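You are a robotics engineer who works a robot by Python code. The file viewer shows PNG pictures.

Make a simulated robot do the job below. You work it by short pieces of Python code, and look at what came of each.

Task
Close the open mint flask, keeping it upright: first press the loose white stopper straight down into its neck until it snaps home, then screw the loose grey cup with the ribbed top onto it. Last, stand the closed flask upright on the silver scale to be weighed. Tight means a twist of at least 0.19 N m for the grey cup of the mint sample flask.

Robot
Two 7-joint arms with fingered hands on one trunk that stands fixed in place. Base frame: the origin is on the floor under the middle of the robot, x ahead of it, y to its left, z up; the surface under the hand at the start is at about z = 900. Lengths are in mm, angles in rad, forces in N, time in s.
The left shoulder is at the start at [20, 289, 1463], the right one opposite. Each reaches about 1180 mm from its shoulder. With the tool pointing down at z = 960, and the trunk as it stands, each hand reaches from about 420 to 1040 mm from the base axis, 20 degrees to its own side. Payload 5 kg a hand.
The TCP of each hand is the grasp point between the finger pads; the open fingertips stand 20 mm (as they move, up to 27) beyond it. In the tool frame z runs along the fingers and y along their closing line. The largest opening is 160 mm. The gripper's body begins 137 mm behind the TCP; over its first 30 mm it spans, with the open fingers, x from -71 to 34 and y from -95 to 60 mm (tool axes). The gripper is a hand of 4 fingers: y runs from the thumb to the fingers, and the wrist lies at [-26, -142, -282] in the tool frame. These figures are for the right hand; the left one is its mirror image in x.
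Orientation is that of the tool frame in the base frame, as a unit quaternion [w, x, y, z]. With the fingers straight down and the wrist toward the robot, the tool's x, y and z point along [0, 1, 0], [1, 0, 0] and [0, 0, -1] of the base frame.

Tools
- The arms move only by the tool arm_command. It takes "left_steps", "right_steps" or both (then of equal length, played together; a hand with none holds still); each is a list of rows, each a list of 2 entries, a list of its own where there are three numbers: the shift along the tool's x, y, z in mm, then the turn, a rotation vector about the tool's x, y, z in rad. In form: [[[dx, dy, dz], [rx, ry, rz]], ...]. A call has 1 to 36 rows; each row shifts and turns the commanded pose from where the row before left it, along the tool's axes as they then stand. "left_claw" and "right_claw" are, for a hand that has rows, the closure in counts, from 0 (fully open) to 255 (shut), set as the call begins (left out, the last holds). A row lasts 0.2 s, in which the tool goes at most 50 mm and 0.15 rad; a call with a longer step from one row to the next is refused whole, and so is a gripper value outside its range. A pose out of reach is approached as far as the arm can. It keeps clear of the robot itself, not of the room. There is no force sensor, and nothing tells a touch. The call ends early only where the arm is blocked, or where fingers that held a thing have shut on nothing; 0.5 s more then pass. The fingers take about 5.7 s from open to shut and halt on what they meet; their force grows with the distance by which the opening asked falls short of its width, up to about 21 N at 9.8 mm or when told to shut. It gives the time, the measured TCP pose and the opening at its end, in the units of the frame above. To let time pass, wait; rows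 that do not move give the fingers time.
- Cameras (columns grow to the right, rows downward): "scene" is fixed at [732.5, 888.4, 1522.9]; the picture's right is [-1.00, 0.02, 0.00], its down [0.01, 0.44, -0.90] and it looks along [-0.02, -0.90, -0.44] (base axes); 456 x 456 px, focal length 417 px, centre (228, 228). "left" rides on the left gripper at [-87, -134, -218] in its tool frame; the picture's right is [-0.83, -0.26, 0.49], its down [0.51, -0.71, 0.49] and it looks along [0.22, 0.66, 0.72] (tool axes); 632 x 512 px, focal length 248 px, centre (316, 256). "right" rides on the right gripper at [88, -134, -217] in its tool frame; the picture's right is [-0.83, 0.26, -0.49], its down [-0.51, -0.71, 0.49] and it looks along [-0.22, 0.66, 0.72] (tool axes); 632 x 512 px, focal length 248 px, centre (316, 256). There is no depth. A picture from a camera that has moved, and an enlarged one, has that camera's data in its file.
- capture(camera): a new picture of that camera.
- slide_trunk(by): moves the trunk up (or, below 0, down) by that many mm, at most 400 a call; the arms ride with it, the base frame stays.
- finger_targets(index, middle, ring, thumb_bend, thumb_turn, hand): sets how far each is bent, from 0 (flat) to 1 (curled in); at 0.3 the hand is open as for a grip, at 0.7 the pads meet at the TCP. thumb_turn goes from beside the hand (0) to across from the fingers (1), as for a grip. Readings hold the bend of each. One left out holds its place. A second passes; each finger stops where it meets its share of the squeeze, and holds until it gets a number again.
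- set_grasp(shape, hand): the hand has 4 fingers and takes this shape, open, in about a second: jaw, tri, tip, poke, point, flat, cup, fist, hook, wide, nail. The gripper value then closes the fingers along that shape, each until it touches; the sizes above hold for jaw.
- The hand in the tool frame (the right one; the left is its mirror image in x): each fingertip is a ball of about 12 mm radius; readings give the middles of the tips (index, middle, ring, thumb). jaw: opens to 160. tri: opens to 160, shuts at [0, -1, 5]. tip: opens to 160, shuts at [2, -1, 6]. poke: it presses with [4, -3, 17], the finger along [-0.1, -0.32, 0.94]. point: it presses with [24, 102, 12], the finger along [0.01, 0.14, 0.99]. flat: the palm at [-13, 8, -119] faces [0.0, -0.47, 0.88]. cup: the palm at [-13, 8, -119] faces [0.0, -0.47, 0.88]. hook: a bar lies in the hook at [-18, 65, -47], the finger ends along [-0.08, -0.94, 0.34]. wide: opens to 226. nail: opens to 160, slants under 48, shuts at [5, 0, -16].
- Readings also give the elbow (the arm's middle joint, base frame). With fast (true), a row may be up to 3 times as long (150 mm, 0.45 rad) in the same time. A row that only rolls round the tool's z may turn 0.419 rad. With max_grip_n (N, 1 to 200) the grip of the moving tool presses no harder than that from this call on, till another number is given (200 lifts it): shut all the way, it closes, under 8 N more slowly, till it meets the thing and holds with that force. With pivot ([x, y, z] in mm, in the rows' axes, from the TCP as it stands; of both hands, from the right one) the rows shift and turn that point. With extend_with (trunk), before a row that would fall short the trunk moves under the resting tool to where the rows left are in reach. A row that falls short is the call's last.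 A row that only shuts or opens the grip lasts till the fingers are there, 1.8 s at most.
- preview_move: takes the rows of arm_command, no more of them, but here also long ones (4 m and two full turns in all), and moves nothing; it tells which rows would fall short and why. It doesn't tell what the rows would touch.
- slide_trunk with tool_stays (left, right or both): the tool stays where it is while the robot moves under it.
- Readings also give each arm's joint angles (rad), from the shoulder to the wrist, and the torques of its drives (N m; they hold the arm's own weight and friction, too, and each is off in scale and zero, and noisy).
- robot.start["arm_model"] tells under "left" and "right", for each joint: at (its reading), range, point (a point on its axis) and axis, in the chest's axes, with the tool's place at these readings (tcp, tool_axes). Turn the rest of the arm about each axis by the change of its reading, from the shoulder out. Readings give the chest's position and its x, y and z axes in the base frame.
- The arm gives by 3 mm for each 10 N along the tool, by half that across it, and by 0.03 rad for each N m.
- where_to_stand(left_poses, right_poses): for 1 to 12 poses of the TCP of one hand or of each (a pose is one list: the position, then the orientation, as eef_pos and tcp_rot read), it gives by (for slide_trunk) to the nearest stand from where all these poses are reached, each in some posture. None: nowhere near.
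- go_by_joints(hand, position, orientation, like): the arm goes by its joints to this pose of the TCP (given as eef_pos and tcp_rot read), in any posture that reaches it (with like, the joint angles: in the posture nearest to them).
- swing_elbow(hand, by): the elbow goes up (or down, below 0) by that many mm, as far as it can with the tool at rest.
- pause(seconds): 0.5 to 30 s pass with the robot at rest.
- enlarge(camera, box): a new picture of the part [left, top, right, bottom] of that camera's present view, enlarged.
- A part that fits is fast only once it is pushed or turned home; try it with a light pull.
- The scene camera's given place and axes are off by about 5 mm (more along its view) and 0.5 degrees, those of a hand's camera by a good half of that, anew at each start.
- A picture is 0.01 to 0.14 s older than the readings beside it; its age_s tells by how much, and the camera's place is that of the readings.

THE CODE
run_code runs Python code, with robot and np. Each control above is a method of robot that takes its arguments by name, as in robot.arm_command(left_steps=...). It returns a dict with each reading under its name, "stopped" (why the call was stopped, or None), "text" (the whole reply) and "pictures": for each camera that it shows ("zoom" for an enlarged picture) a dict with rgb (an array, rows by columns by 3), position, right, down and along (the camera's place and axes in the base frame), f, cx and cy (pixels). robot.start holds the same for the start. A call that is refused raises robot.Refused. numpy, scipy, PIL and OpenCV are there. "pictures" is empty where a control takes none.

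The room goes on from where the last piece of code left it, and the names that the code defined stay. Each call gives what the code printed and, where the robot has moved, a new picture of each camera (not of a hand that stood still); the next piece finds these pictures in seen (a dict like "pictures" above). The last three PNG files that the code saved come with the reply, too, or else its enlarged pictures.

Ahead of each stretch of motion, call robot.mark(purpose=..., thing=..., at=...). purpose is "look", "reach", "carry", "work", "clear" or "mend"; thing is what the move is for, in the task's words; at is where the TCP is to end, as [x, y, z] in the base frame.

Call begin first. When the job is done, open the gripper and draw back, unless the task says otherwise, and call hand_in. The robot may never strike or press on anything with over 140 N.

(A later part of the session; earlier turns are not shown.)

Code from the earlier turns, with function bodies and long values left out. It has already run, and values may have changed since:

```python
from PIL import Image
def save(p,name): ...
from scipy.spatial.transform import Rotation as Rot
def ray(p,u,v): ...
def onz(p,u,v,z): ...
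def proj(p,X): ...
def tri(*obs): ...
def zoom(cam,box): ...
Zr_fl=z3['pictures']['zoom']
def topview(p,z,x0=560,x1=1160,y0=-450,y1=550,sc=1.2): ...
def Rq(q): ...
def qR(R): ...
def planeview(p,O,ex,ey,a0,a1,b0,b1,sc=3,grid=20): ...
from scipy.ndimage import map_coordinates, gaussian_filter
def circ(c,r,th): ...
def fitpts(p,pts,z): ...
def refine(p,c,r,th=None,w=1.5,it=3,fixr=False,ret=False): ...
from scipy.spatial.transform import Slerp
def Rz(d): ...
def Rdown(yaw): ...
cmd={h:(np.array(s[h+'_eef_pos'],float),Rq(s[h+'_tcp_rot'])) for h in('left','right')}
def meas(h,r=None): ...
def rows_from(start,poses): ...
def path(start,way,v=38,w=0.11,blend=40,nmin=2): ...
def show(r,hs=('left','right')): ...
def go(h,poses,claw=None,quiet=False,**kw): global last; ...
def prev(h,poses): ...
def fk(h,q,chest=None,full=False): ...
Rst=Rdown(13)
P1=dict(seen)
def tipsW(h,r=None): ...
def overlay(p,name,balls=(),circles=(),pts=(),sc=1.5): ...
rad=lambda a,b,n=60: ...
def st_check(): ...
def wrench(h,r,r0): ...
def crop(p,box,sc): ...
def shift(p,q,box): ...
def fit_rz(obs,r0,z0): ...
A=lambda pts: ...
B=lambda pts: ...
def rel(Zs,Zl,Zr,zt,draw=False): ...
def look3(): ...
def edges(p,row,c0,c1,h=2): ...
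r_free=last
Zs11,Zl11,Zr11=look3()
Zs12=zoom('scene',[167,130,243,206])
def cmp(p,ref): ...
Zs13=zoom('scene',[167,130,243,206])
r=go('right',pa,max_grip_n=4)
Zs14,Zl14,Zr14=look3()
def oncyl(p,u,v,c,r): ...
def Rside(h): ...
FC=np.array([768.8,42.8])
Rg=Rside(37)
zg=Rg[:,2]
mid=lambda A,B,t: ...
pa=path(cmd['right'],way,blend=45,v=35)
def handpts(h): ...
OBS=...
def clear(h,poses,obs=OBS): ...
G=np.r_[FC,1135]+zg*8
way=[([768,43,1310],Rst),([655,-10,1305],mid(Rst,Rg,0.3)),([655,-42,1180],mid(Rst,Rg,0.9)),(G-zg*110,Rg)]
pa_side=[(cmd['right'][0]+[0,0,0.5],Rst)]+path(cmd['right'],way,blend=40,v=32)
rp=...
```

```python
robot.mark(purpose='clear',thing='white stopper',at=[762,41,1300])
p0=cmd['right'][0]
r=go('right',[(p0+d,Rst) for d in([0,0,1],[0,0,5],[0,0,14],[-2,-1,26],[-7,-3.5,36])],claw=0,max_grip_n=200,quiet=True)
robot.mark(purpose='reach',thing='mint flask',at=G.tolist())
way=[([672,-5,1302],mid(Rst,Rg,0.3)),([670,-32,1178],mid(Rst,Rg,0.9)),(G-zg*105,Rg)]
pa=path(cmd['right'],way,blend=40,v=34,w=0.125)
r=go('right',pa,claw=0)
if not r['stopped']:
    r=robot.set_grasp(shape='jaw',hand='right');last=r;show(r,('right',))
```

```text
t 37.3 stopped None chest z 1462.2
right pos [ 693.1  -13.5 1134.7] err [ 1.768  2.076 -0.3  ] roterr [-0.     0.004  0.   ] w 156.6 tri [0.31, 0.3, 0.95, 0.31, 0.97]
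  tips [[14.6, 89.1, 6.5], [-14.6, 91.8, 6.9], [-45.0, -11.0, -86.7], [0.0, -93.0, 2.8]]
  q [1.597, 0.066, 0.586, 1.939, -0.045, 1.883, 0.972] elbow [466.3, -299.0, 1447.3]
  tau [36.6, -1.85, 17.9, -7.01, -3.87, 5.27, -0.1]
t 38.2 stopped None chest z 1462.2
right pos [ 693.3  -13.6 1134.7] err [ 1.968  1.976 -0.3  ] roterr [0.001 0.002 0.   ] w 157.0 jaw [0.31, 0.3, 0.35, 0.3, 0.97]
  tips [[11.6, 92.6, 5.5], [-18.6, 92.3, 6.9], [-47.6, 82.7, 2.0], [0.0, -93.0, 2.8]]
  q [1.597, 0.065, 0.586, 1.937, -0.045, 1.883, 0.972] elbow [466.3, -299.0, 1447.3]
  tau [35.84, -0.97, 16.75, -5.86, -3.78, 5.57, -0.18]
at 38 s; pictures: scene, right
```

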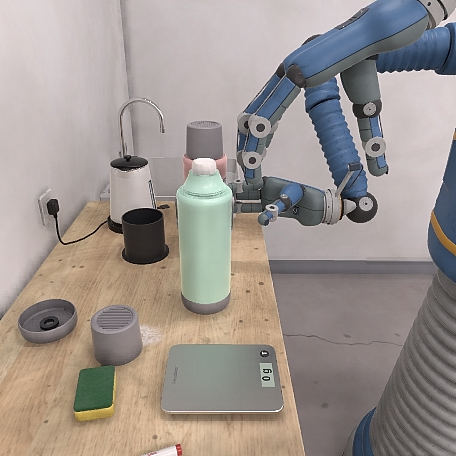

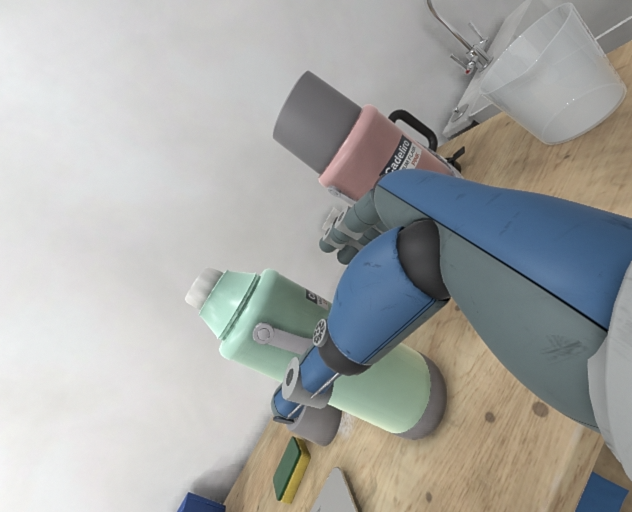

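```python
Zr15=zoom('right',[170,250,320,371]);Zs15=zoom('scene',[150,150,300,330]);Zs15n=zoom('scene',[167,130,243,206]);Zl15n=zoom('left',[410,110,515,195])
overlay(Zr15,'a.png',circles=[(np.r_[FC,1243.4],32.2),(np.r_[FC,1265.4],22.4),(np.r_[FC,1209],45.5),(np.r_[FC,1185],60.5)])
cmd['right']=meas('right')
pa=path(cmd['right'],[(G,Rg)],v=24)
r=go('right',pa,claw=0)
Zs16=zoom('scene',[150,150,300,330]);Zl16=zoom('left',[400,110,600,280])
save(Zs16,'b.png');save(Zl16,'c.png')
```

```text
t 40.1 stopped None chest z 1462.7
right pos [ 774.3   45.  1133.8] err [-0.889 -2.615 -1.2  ] roterr [0.002 0.002 0.002] w 157.5 jaw [0.31, 0.3, 0.3, 0.3, 0.97]
  tips [[11.6, 92.6, 5.5], [-18.6, 92.3, 6.9], [-47.7, 92.7, 0.2], [0.0, -93.0, 2.8]]
  q [1.583, -0.009, 0.653, 1.689, 0.01, 1.688, 0.923] elbow [465.6, -263.5, 1438.3]
  tau [39.66, -1.07, 20.19, -11.07, -4.55, 5.29, -0.18]
at 40 s; pictures: scene, right, a.png, b.png, c.png
```

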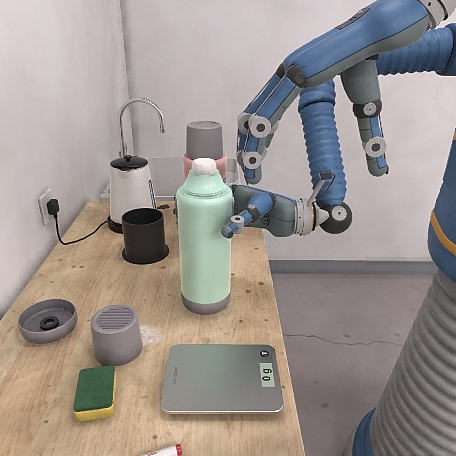

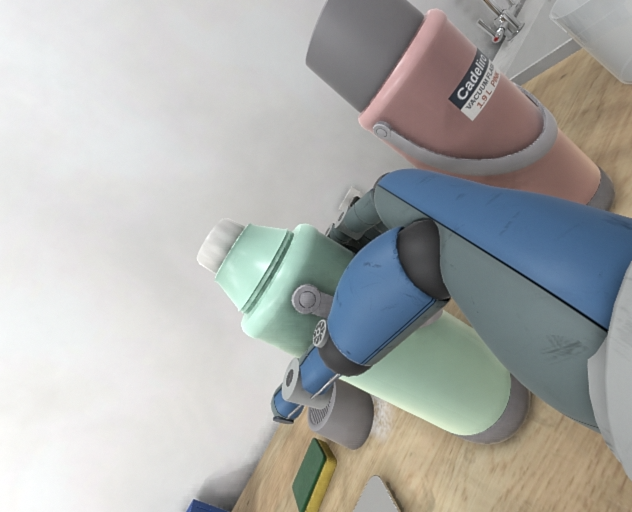

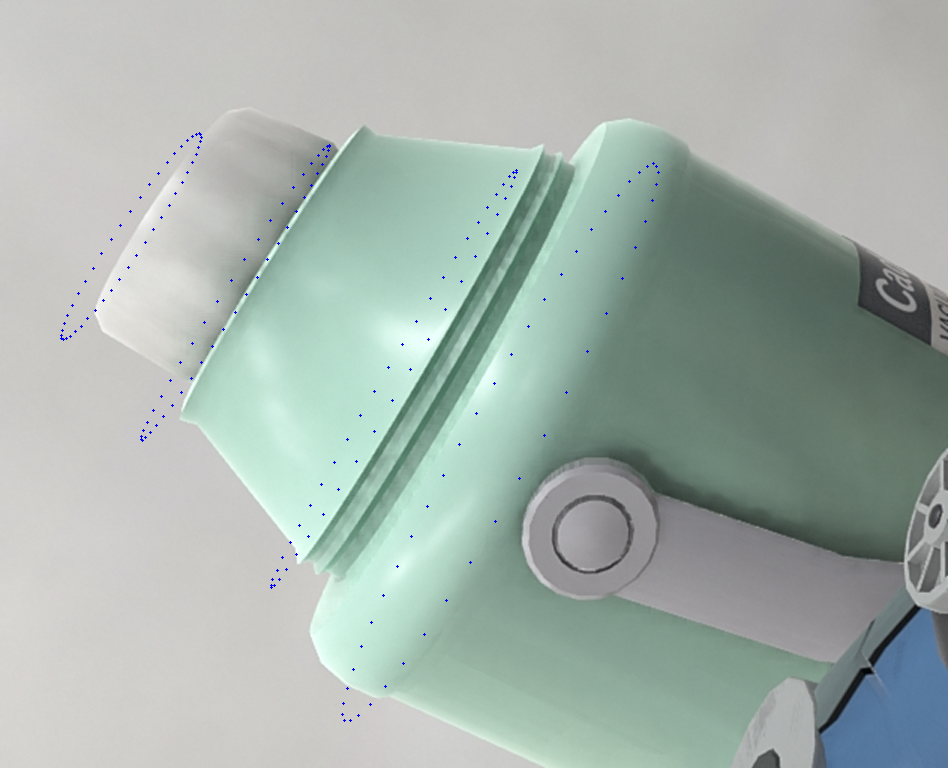

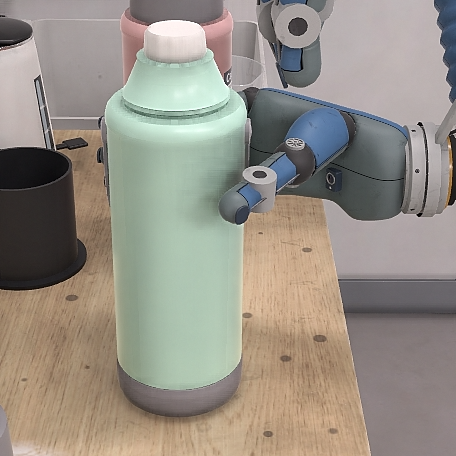

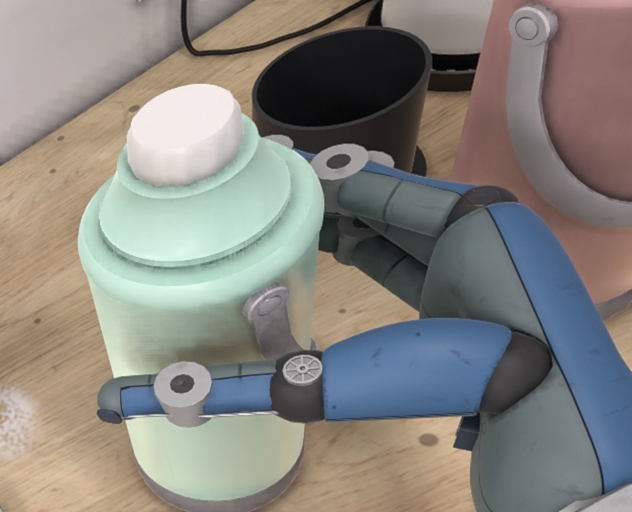

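```python
r_pre=last
r=go('right',[cmd['right']],claw=255)
print(wrench('right',r,r_pre))
Zs17=zoom('scene',[150,150,300,330]);Zl17=zoom('left',[400,110,600,280]);Zr17=zoom('right',[180,200,380,362])
print('base',shift(Zs16,Zs17,[110,360,250,425])[0]/0.355*1.0,'top',shift(Zs16,Zs17,[120,16,235,120])[0]/0.355*0.85)
```

```text
t 42.2 stopped None chest z 1462.7
right pos [ 773.8   46.5 1134.7] err [-1.389 -1.115 -0.3  ] roterr [ 0.    -0.001  0.002] w 111.2 jaw [0.42, 0.42, 0.42, 0.43, 0.99]
  tips [[11.1, 69.0, 5.9], [-20.2, 69.3, 6.1], [-48.6, 69.8, 0.0], [1.0, -68.4, 5.0]]
  q [1.585, -0.01, 0.653, 1.688, 0.01, 1.688, 0.922] elbow [466.7, -263.1, 1440.7]
  tau [38.85, -2.61, 19.02, -10.68, -5.11, 5.34, 0.08]
(array([-1.902,  0.593,  0.884]), array([-0.81, -1.54, -1.17,  0.39, -0.56,  0.05,  0.26]))
base [0. 0.] top [0.144 0.   ]
at 42 s; pictures: scene, right, 105_zoom.png, 106_zoom.png, 107_zoom.png
```

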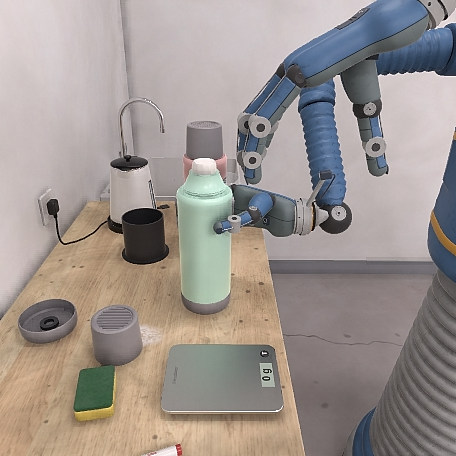

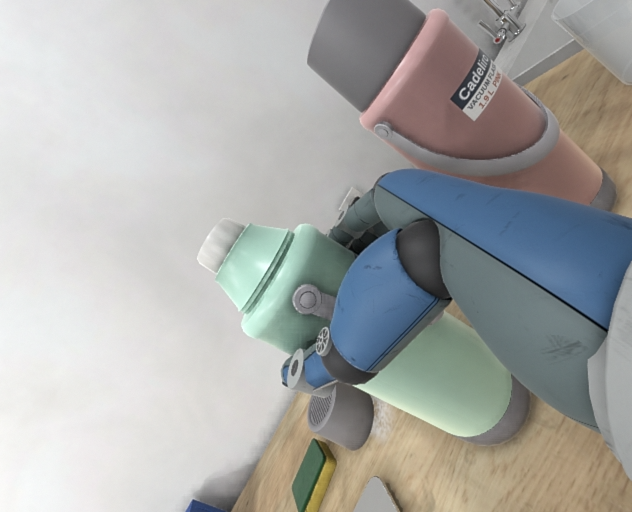

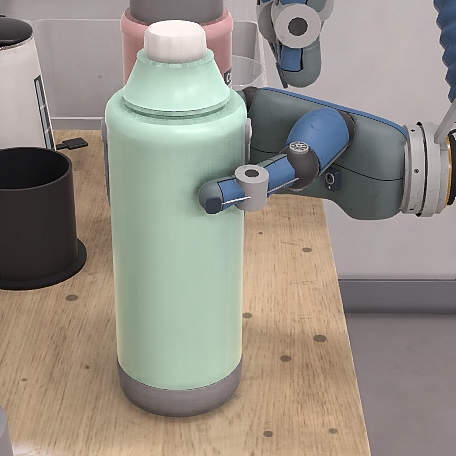

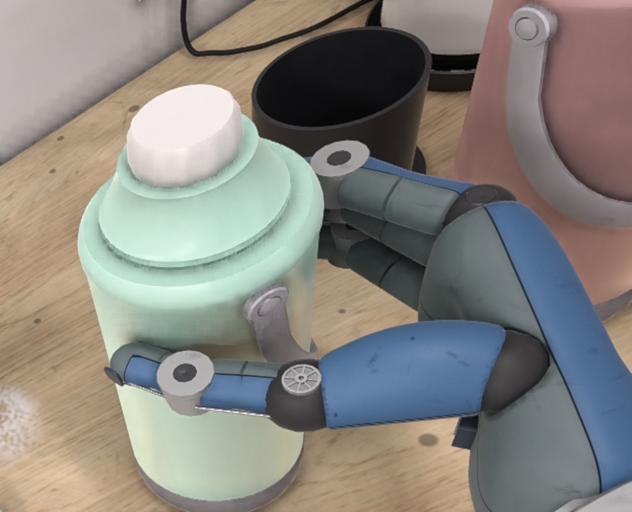

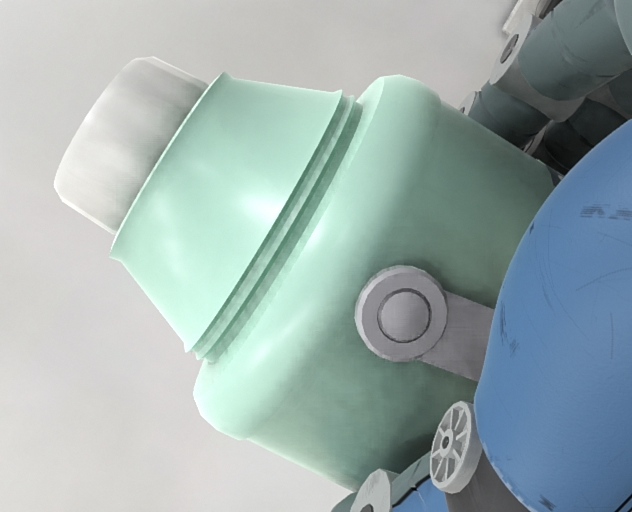

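```python
cmd['left']=meas('left')
CUP=np.array([947.5,209])
def full_prev(yp,y0,y1):
    P=[(np.r_[CUP+[-30,15],1100],Rdown(yp)),(np.r_[CUP,966],Rdown(yp)),(np.r_[CUP+[-20,0],1100],Rdown(yp)),(np.r_[860,150,1350],Rdown(yp*0.7+0.3*y0)),(np.r_[FC,1350],Rdown(y0)),(np.r_[FC,1265],Rdown(y0))]
    ys=np.arange(y0-10,y1-1,-10)
    P+=[(np.r_[FC,1265],Rdown(y)) for y in ys]
    r=robot.preview_move(left_steps=rows_from(cmd['left'],P));print(yp,y0,y1,r['text'].split('left fingertips')[0])
for y0 in(40,60,75,90):full_prev(0,y0,-150)
```

```text
0 40 -150 left hand would fall short: row 23, 24, 25 (row 23: the arm is stretched; short by 2.0 mm and 0.105 rad; no clear posture reaches the last pose from here; it does with the tool turned by [-0.14, -0.506, 0.0] rad about the base axes; with extend_with the robot looks for a place from which the rows are in reach)

0 60 -150 left hand would fall short: row 25, 26, 27 (row 25: the arm is stretched; short by 3.0 mm and 0.105 rad; no clear posture reaches the last pose from here; it does with the tool turned by [-0.14, -0.506, 0.0] rad about the base axes; with extend_with the robot looks for a place from which the rows are in reach)

0 75 -150 left hand would fall short: row 27, 28 (row 27: the arm is stretched; short by 2.0 mm and 0.192 rad; no clear posture reaches the last pose from here; it does with the tool turned by [-0.087, -0.524, 0.0] rad about the base axes; with extend_with the robot looks for a place from which the rows are in reach)

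0 90 -150 left hand would fall short: row 28, 29, 30 (row 28: the arm is stretched; short by 3.0 mm and 0.105 rad; no clear posture reaches the last pose from here; it does with the tool turned by [-0.14, -0.506, 0.0] rad about the base axes; with extend_with the robot looks for a place from which the rows are in reach)
at 42 s; pictures: scene
```

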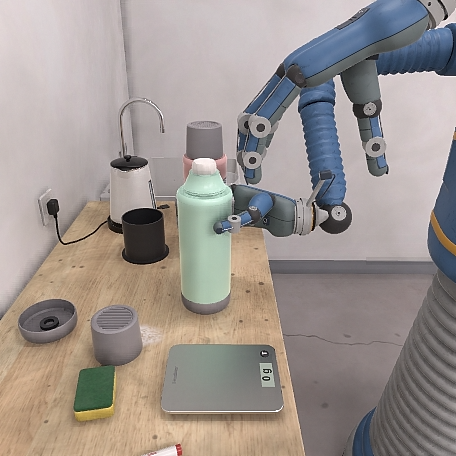

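```python
Rc=Rdown(-17)
pa=path(cmd['left'],[([850,265,1200],Rc),(np.r_[CUP,1045],Rc),(np.r_[CUP,1020],Rc)],blend=60,v=36)
clear('left',pa+[(np.r_[CUP,964],Rc)],{k:OBS[k] for k in('mint','neck')})
prev('left',pa+[(np.r_[CUP,964],Rc)])
robot.mark(purpose='reach',thing='grey cup',at=[947.5,209,965])
r=robot.set_grasp(shape='tri',hand='left');last=r
r=go('left',pa,claw=55)
Zl18=zoom('left',[250,250,450,412]);Zs18=zoom('scene',[55,250,185,380])
```

```text
[ 606.  306. 1334.] {'mint': 226, 'neck': 221} wrist [ 465.  334. 1616.]
[ 627.  302. 1322.] {'mint': 211, 'neck': 208} wrist [ 486.  334. 1604.]
[ 657.  297. 1306.] {'mint': 192, 'neck': 193} wrist [ 517.  334. 1588.]
[ 686.  292. 1290.] {'mint': 177, 'neck': 182} wrist [ 547.  333. 1572.]
[ 715.  287. 1274.] {'mint': 165, 'neck': 174} wrist [ 578.  333. 1556.]
[ 744.  283. 1258.] {'mint': 158, 'neck': 172} wrist [ 609.  333. 1540.]
[ 773.  278. 1242.] {'mint': 156, 'neck': 172} wrist [ 640.  333. 1524.]
[ 803.  273. 1226.] {'mint': 159, 'neck': 174} wrist [ 671.  332. 1508.]
[ 829.  267. 1207.] {'mint': 166, 'neck': 176} wrist [ 699.  330. 1489.]
[ 853.  260. 1186.] {'mint': 163, 'neck': 172} wrist [ 724.  325. 1468.]
[ 873.  251. 1162.] {'mint': 153, 'neck': 146} wrist [ 745.  317. 1444.]
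[ 891.  242. 1135.] {'mint': 142, 'neck': 119} wrist [ 763.  308. 1417.]
[ 908.  232. 1108.] {'mint': 120, 'neck': 94} wrist [ 780.  298. 1390.]
[ 924.  222. 1080.] {'mint': 92, 'neck': 74} wrist [ 796.  289. 1362.]
[ 940.  213. 1052.] {'mint': 66, 'neck': 61} wrist [ 812.  280. 1334.]
[ 948.  209. 1031.] {'mint': 49, 'neck': 58} wrist [ 819.  275. 1313.]
[ 948.  209. 1020.] {'mint': 43, 'neck': 58} wrist [ 819.  275. 1302.]
[948. 209. 964.] {'mint': 33, 'neck': 58} wrist [ 819.  275. 1246.]
18 every row is in reach
left fingertips at the last pose, as now bent (base frame): [[1030.0, 171.0, 960.0], [1040.0, 199.0, 959.0], [1049.0, 227.0, 965.0], [857.0, 235.0, 962.0]]
t 47.2 stopped None chest z 1462.8
left pos [ 948.2  209.  1020.1] err [0.7 0.  0.1] roterr [ 0.003 -0.     0.   ] w 125.1 tri [0.39, 0.39, 0.95, 0.38, 0.98]
  tips [[-15.1, 74.9, 6.0], [16.1, 75.4, 6.8], [45.2, -11.1, -86.7], [-0.6, -75.6, 5.3]]
  q [1.806, 0.099, 0.258, 0.922, -0.099, -0.279, -0.333] elbow [459.9, 325.5, 1533.9]
  tau [52.27, -1.07, 7.84, -16.88, 0.62, 2.69, 0.06]
at 47 s; pictures: scene, left, 117_zoom.png, 118_zoom.png
```

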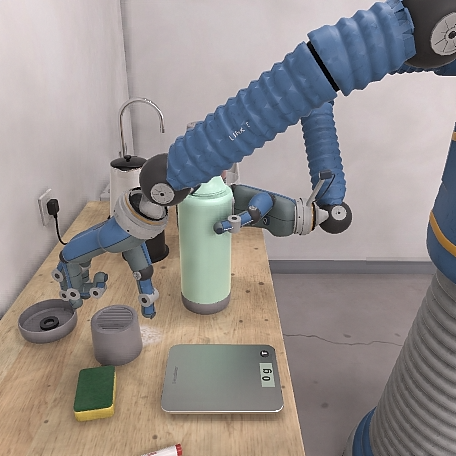

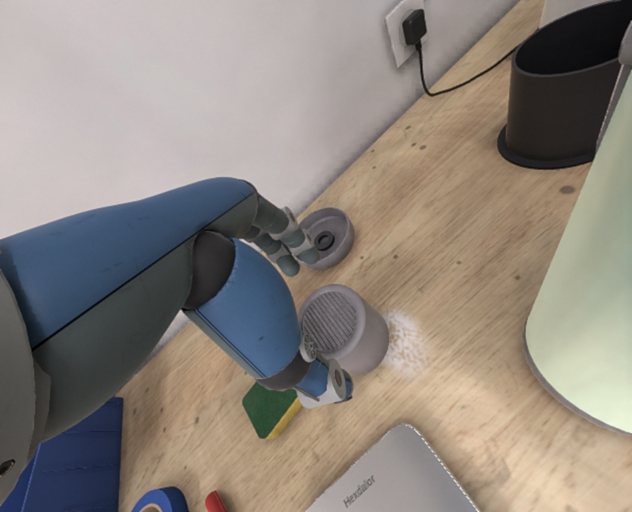

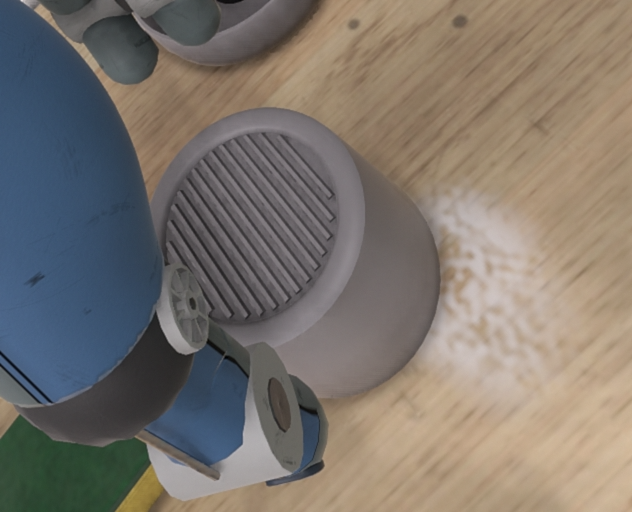

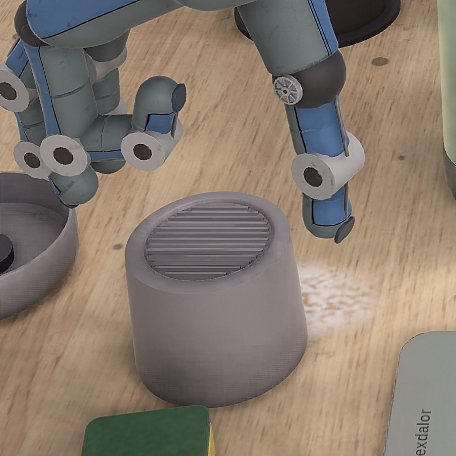

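```python
print(refine(Zl18,[947.5,209,989.5],36.5,th=rad(-170,80),w=2.5,it=4))
print(refine(Zl18,[947.5,209,986],46,th=rad(-160,60),w=2.5,it=4))
print(refine(Zl18,[947.5,209,908],49.3,th=rad(160,270),w=2.5,it=4))
print(refine(Zs18,[948.5,206,989.5],36.5,w=2.5,it=4))
print(refine(Zs18,[948.5,206,908],49.3,th=rad(30,190),w=2.5,it=4))
overlay(Zl18,'a.png',balls=tipsW('left'),circles=[([947.5,209,989.5],36.5),([947.5,209,986],46),([947.5,209,908],49.3)])
overlay(Zs18,'b.png',balls=tipsW('left'),circles=[([947.5,209,989.5],36.5),([947.5,209,986],46),([947.5,209,908],49.3)])
pL,RL=meas('left')
Image.fromarray(planeview(Zs18,pL+RL[:,0]*58,RL[:,1],RL[:,2],-100,120,-140,50)).save('hand_side.png')
```

```text
(array([944.358, 210.835, 989.5  ]), np.float64(35.92187577577248), 0.3380853177336475)
(array([946.935, 210.041, 986.   ]), np.float64(45.404584192963526), 0.05683333025500608)
(array([946.654, 210.198, 908.   ]), np.float64(49.59109889472144), 0.055827839543727734)
(array([948.053, 206.399, 989.5  ]), np.float64(36.41646939319893), 0.2903577213778544)
(array([949.857, 205.513, 908.   ]), np.float64(49.779562796308774), 0.10369482276722533)
at 47 s; pictures: a.png, b.png, hand_side.png
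```

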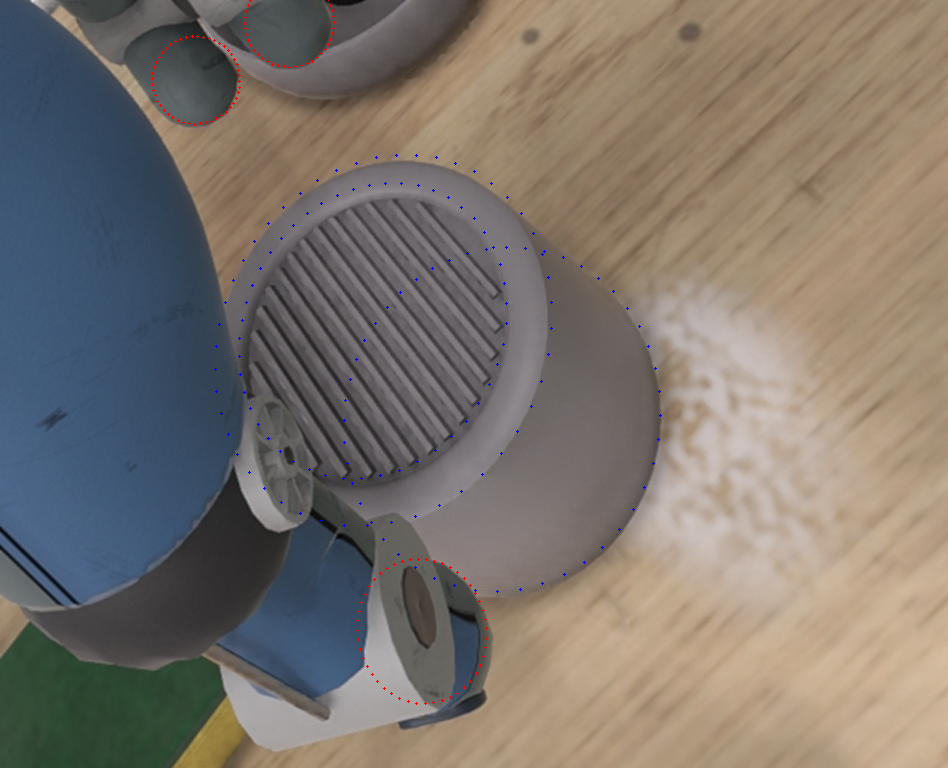

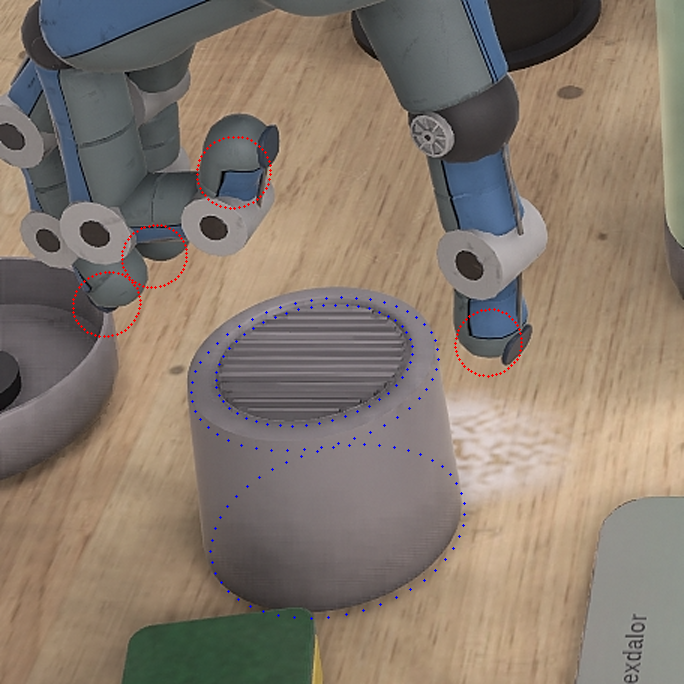

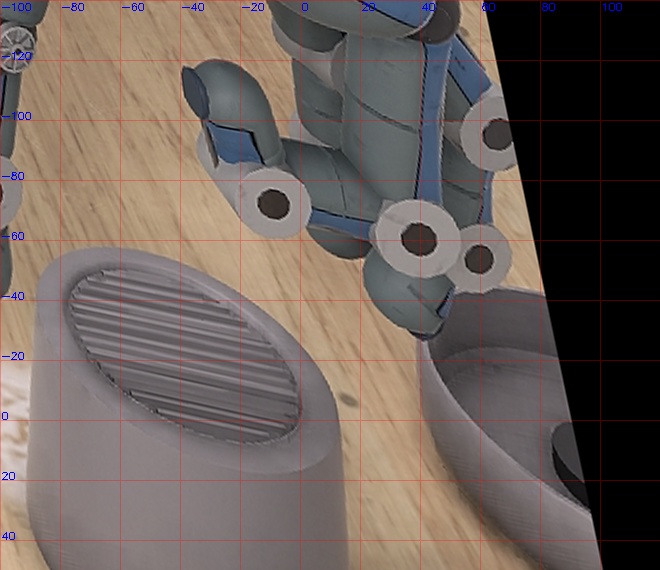

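```python
pa=path(cmd['left'],[(np.array([946.3,209.8,969.]),Rc)],v=18)
r=go('left',pa,claw=70,quiet=True)
r=go('left',[cmd['left']],claw=255,max_grip_n=10)
Zl19=zoom('left',[240,220,440,382]);Zs19=zoom('scene',[55,260,185,390])
print(refine(Zl19,[947,210,986],45.4,th=rad(-160,0),w=2.5,it=4,fixr=True))
print(refine(Zl19,[947,210,908],49.6,th=rad(190,270),w=2.5,it=4,fixr=True))
print(refine(Zs19,[949.8,205.5,908],49.78,th=rad(30,190),w=2.5,it=4,fixr=True))
```

```text
t 51.5 stopped None chest z 1462.8
left pos [943.4 209.9 968.8] err [-2.9  0.1 -0.2] roterr [ 0.001 -0.002  0.   ] w 86.8 tri [0.48, 0.48, 1.0, 0.49, 1.0]
  tips [[-14.9, 56.2, 6.3], [15.1, 56.4, 6.3], [44.5, -8.1, -102.7], [0.5, -57.3, 4.3]]
  q [1.717, 0.101, 0.274, 0.871, -0.103, -0.243, -0.358] elbow [466.7, 324.0, 1494.1]
  tau [52.75, 0.0, 8.43, -17.22, 0.54, 2.73, -0.01]
(array([943.148, 209.069, 986.   ]), 45.4, 0.135004837907741)
(array([942.724, 209.973, 908.   ]), 49.6, 0.04246275044624781)
(array([945.478, 205.979, 908.   ]), 49.78, 0.21966992795737972)
at 51 s; pictures: scene, left, 122_zoom.png, 123_zoom.png
```

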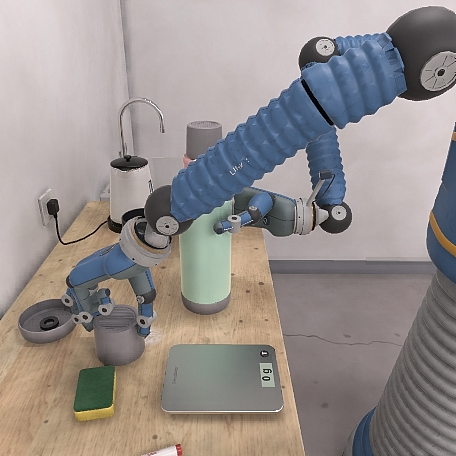

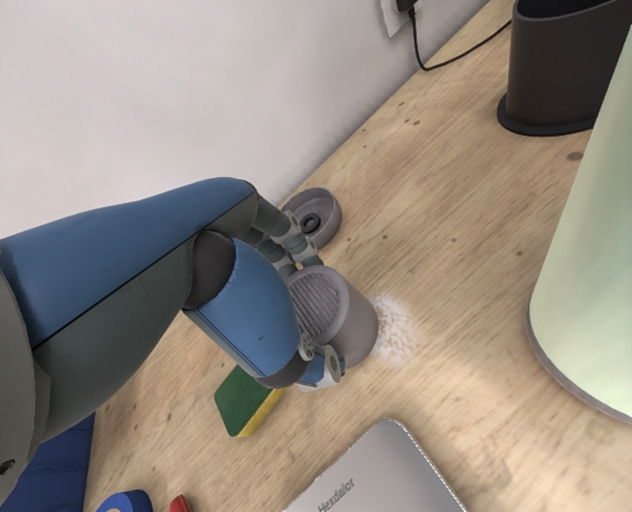

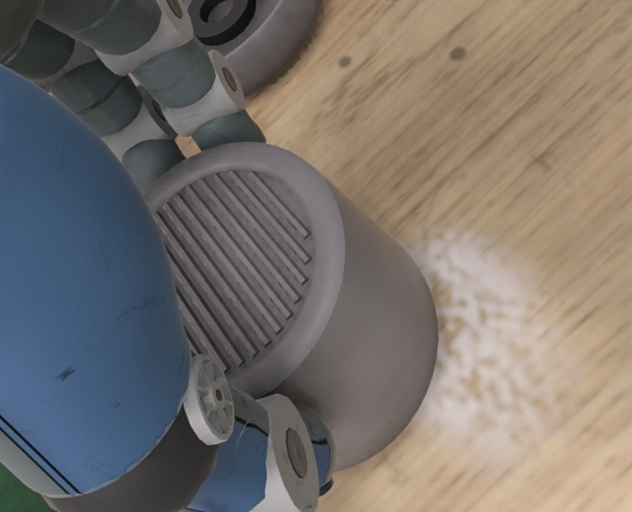

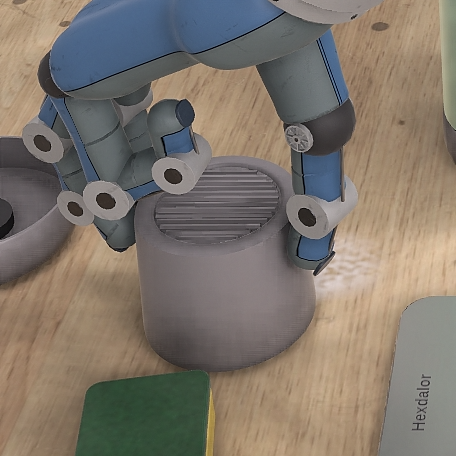

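```python
g_cup=meas('left')
robot.mark(purpose='carry',thing='grey cup',at=[769,43,1270])
cmd['left']=meas('left');p0=cmd['left'][0]
Y0=78
way=[(p0+[0,0,70],Rc),([900,185,1260],Rdown(5)),([850,135,1352],Rdown(30)),(np.r_[FC,1352],Rdown(Y0)),(np.r_[FC,1290],Rdown(Y0))]
pa=path(cmd['left'],way,blend=35,v=32,w=0.12)
clear('left',pa,{k:OBS[k] for k in('mint','neck','pinkcup')})
rp=prev('left',pa+[(np.r_[FC,1268],Rdown(y)) for y in np.linspace(Y0,-112,8)])
if 'every row' in rp['text']:
    r=go('left',pa)
    Zs20=zoom('scene',[160,125,250,215]);Zr20=zoom('right',[150,180,370,358]);Zl20=zoom('left',[240,220,440,382])
```

```text
[943. 210. 979.] {'mint': 33, 'neck': 58, 'pinkcup': 305} wrist [ 815.  276. 1261.]
[ 943.  210. 1002.] {'mint': 36, 'neck': 58, 'pinkcup': 305} wrist [ 815.  276. 1284.]
[ 942.  209. 1033.] {'mint': 49, 'neck': 56, 'pinkcup': 303} wrist [ 813.  274. 1315.]
[ 938.  207. 1064.] {'mint': 67, 'neck': 49, 'pinkcup': 295} wrist [ 807.  267. 1346.]
[ 932.  204. 1095.] {'mint': 89, 'neck': 51, 'pinkcup': 285} wrist [ 798.  257. 1377.]
[ 926.  200. 1126.] {'mint': 107, 'neck': 64, 'pinkcup': 278} wrist [ 790.  246. 1408.]
[ 920.  197. 1157.] {'mint': 98, 'neck': 86, 'pinkcup': 274} wrist [ 781.  235. 1439.]
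[ 914.  193. 1188.] {'mint': 88, 'neck': 112, 'pinkcup': 273} wrist [ 773.  225. 1470.]
[ 908.  190. 1219.] {'mint': 80, 'neck': 103, 'pinkcup': 277} wrist [ 766.  213. 1501.]
[ 901.  185. 1249.] {'mint': 78, 'neck': 91, 'pinkcup': 281} wrist [ 757.  199. 1531.]
[ 891.  175. 1276.] {'mint': 81, 'neck': 72, 'pinkcup': 282} wrist [ 746.  177. 1558.]
[ 877.  162. 1301.] {'mint': 91, 'neck': 55, 'pinkcup': 281} wrist [ 734.  148. 1583.]
[ 864.  149. 1326.] {'mint': 110, 'neck': 54, 'pinkcup': 271} wrist [ 723.  117. 1608.]
[ 851.  135. 1344.] {'mint': 128, 'neck': 63, 'pinkcup': 251} wrist [ 715.   87. 1626.]
[ 839.  122. 1352.] {'mint': 135, 'neck': 69, 'pinkcup': 231} wrist [ 709.   58. 1634.]
[ 827.  109. 1352.] {'mint': 136, 'neck': 70, 'pinkcup': 211} wrist [ 706.   30. 1634.]
[ 816.   96. 1352.] {'mint': 136, 'neck': 70, 'pinkcup': 191} wrist [ 705.    3. 1634.]
[ 804.   83. 1352.] {'mint': 136, 'neck': 70, 'pinkcup': 173} wrist [ 705.  -22. 1634.]
[ 793.   70. 1352.] {'mint': 136, 'neck': 73, 'pinkcup': 156} wrist [ 707.  -46. 1634.]
[ 781.   57. 1352.] {'mint': 136, 'neck': 79, 'pinkcup': 140} wrist [ 710.  -68. 1634.]
[ 773.   47. 1344.] {'mint': 130, 'neck': 78, 'pinkcup': 126} wrist [ 712.  -84. 1626.]
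[ 769.   43. 1323.] {'mint': 110, 'neck': 65, 'pinkcup': 115} wrist [ 714.  -90. 1605.]
[ 769.   43. 1300.] {'mint': 89, 'neck': 52, 'pinkcup': 112} wrist [ 714.  -91. 1582.]
[ 769.   43. 1290.] {'mint': 79, 'neck': 48, 'pinkcup': 111} wrist [ 714.  -91. 1572.]
32 every row is in reach
left fingertips at the last pose, as now bent (base frame): [[736.0, -5.0, 1264.0], [764.0, -16.0, 1264.0], [816.0, 32.0, 1373.0], [792.0, 94.0, 1265.0]]
t 56.9 stopped None chest z 1462.4
left pos [ 771.5   39.4 1292.6] err [ 2.7 -3.4  2.6] roterr [ 0.002  0.002 -0.001] w 86.8 tri [0.48, 0.48, 1.0, 0.49, 1.0]
  tips [[-16.5, 55.9, 6.3], [15.1, 56.4, 6.3], [44.5, -8.1, -102.7], [0.5, -57.3, 4.3]]
  q [2.243, -0.37, 0.393, 0.983, -0.707, -1.48, 2.066] elbow [361.8, 114.9, 1691.4]
  tau [41.39, 19.39, -0.99, -16.53, -3.71, -1.54, 0.03]
at 57 s; pictures: scene, left, 127_zoom.png, 128_zoom.png, 129_zoom.png
```

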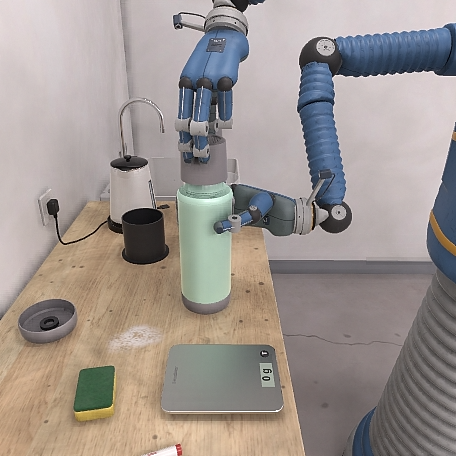

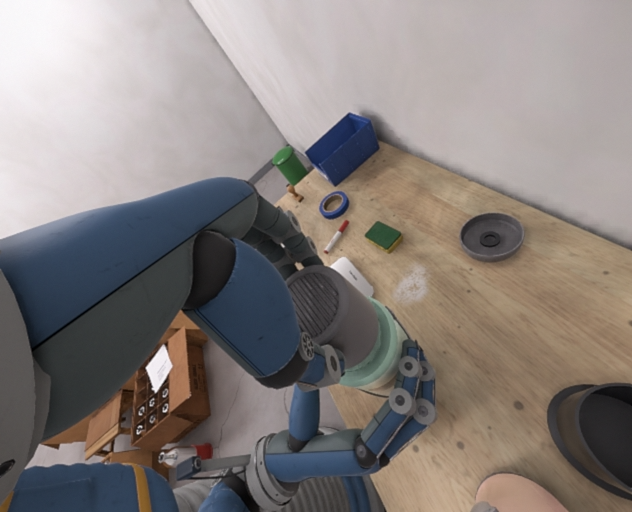

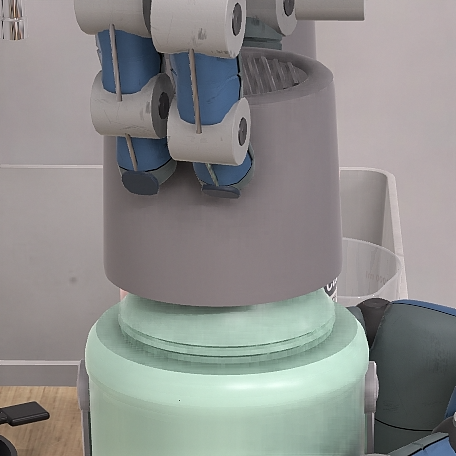

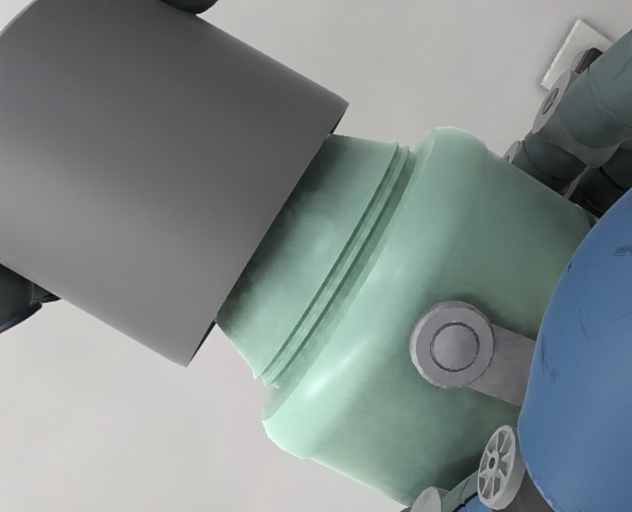

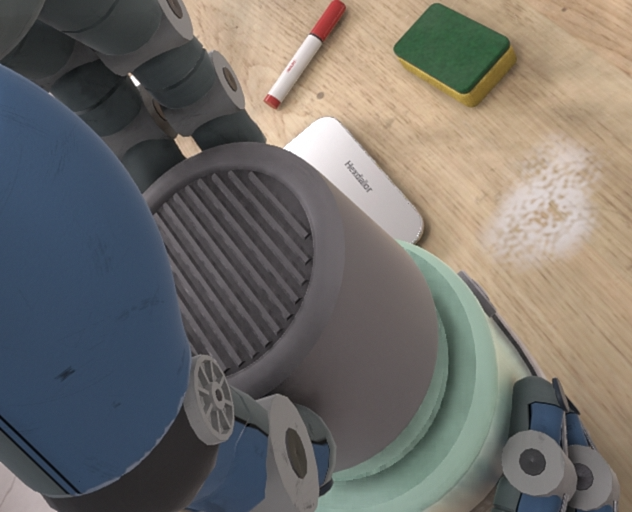

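```python
def sideview(p,name=None,z0=1170,z1=1320,sc=6):
    d=FC-np.array(p['position'])[:2];d/=np.linalg.norm(d);e=np.array([d[1],-d[0],0])
    im=planeview(p,np.r_[FC,0],e,[0,0,-1],-75,75,-z1,-z0,sc=sc,grid=0)
    if name:Image.fromarray(planeview(p,np.r_[FC,0],e,[0,0,-1],-75,75,-z1,-z0,sc=sc,grid=10)).save(name)
    def sil(z,r,c=0,w=5):
        row=im[int((z1-z)*sc)-3:int((z1-z)*sc)+4].astype(float).mean(0)
        g=np.linalg.norm(np.gradient(gaussian_filter(row,(1,0)),axis=0),axis=1);a=np.arange(len(g))/sc-75;o=[]
        for sgn in(-1,1):
            m=np.abs(a-c-sgn*r)<w;o.append(a[m][g[m].argmax()])
        return round((o[0]+o[1])/2,2).item(),round((o[1]-o[0])/2,2).item()
    return e,sil
Zr20b=zoom('right',[110,150,370,361])
for p,n in((Zs20,'a.png'),(Zr20b,'b.png')):
    e,sil=sideview(p,n);print(e,[(z,sil(z,r_,2)) for z,r_ in((1183,60),(1188,60),(1192,59),(1207,45.5),(1212,44),(1216,42),(1235,49.5),(1250,49),(1270,48),(1295,47))])
```

```text
[-0.999 -0.043  0.   ] [(1183, (4.25, 61.92)), (1188, (2.25, 60.75)), (1192, (2.33, 60.67)), (1207, (2.42, 46.08)), (1212, (2.92, 45.08)), (1216, (1.83, 44.0)), (1235, (1.5, 49.83)), (1250, (1.58, 49.08)), (1270, (1.75, 48.42)), (1295, (2.33, 46.67))]
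[ 0.096 -0.995  0.   ] [(1183, (5.75, 60.58)), (1188, (3.25, 57.42)), (1192, (3.5, 56.5)), (1207, (6.5, 45.33)), (1212, (2.25, 48.58)), (1216, (3.92, 44.42)), (1235, (5.75, 50.58)), (1250, (6.0, 49.83)), (1270, (5.5, 48.33)), (1295, (6.25, 47.58))]
at 57 s; pictures: a.png, b.png
```

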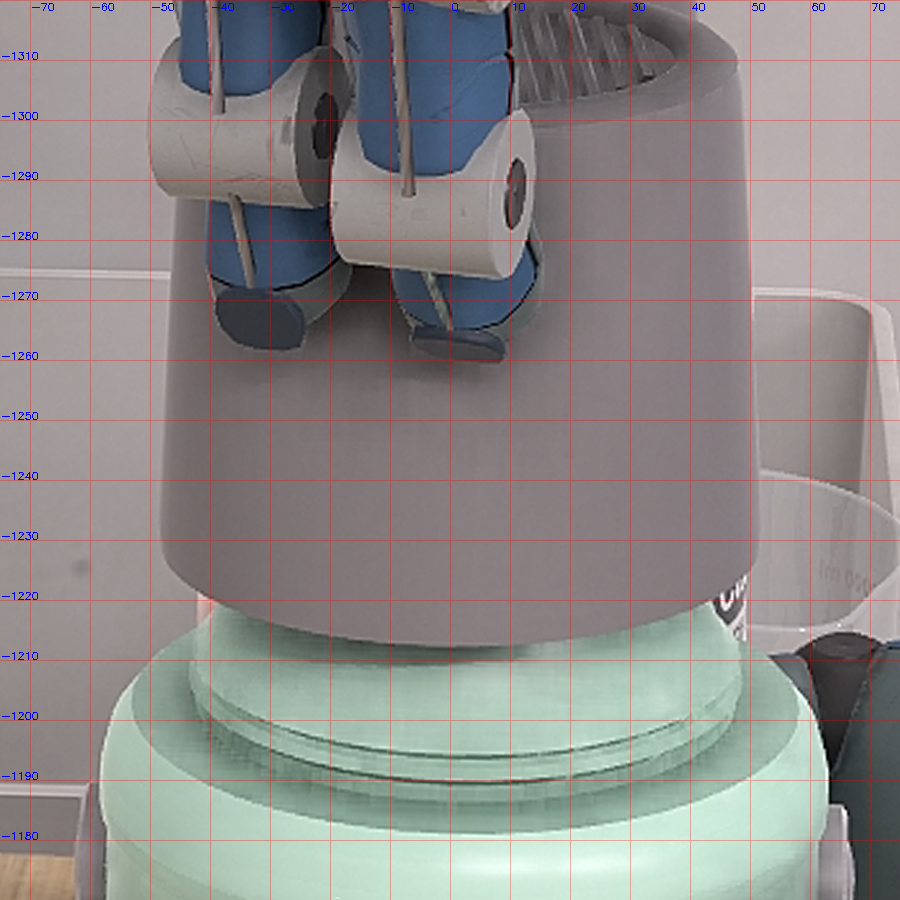

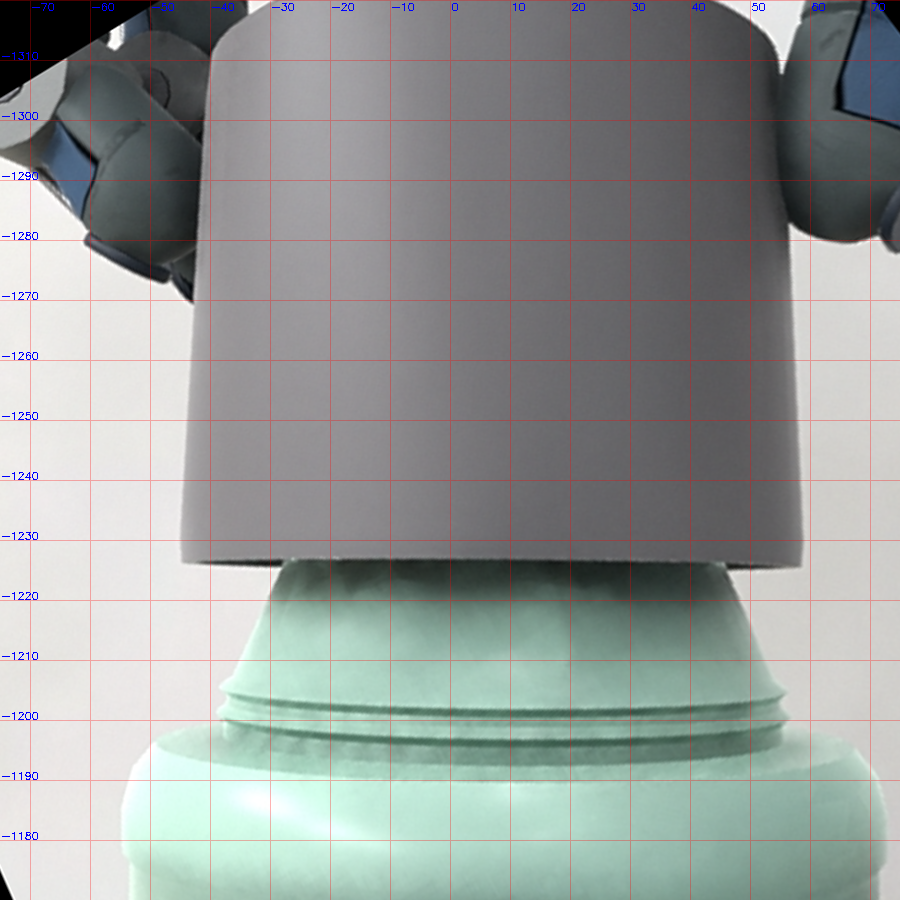

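```python
p0,R_=cmd['left']
pa=[(p0+np.array(d),R_) for d in([-0.5,-1,-2],[-0.9,-2,-7],[-0.9,-2,-13],[-0.9,-2,-17])]
r=go('left',pa)
def cupcheck(draw=True):
    Zs=zoom('scene',[160,135,250,225]);Zr=zoom('right',[110,150,370,361])
    e,sil=sideview(Zs,'a.png' if draw else None,1160,1310)
    f=sil(1190,60.7,2.3,4);c=sil(1235,49,f[0],4);c2=sil(1265,47.7,f[0],4)
    print('scene flask',f,'cup',c,c2,' cup-flask X',round(f[0]-c[0],2),' flask dX',round(2.3-f[0],2))
    Zr.update({k:Zr20b[k] for k in('position','right','down','along')})
    e,sil=sideview(Zr,'b.png' if draw else None,1160,1310)
    f=sil(1183,63.7,8.9,4);c=sil(1222,51.3,f[0],4);c2=sil(1240,50.5,f[0],4)
    print('right flask',f,'cup',c,c2,' cup-flask Y',round(f[0]-c[0],2),' flask dY',round(8.9-f[0],2))
    im=planeview(Zr,np.r_[FC,0],e,[0,0,-1],0,18,-1235,-1185,sc=6,grid=0).astype(float).mean(1)
    gr=im[:,1]-im[:,0];i=np.argmax(gr>6);print('cup rim front z',round(1235-i/6,2))
    return Zs,Zr
Z21=cupcheck();rl_free=last
```

```text
t 58.8 stopped None chest z 1462.0
left pos [ 770.3   38.9 1273.7] err [ 2.4 -1.9  0.7] roterr [ 0.     0.002 -0.001] w 86.8 tri [0.48, 0.48, 1.0, 0.49, 1.0]
  tips [[-16.5, 55.9, 6.3], [15.1, 56.4, 6.3], [44.5, -8.1, -102.7], [0.5, -57.3, 4.3]]
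  q [2.197, -0.316, 0.503, 1.0, -0.836, -1.503, 2.136] elbow [378.1, 133.8, 1681.1]
  tau [42.56, 16.78, 1.06, -15.19, -3.82, -1.74, 0.09]
scene flask (2.25, 60.75) cup (2.42, 48.92) (2.58, 47.58)  cup-flask X -0.17  flask dX 0.05
right flask (8.83, 63.67) cup (8.58, 51.58) (8.75, 50.58)  cup-flask Y 0.25  flask dY 0.07
cup rim front z 1202.5
at 59 s; pictures: scene, left, a.png, b.png
```

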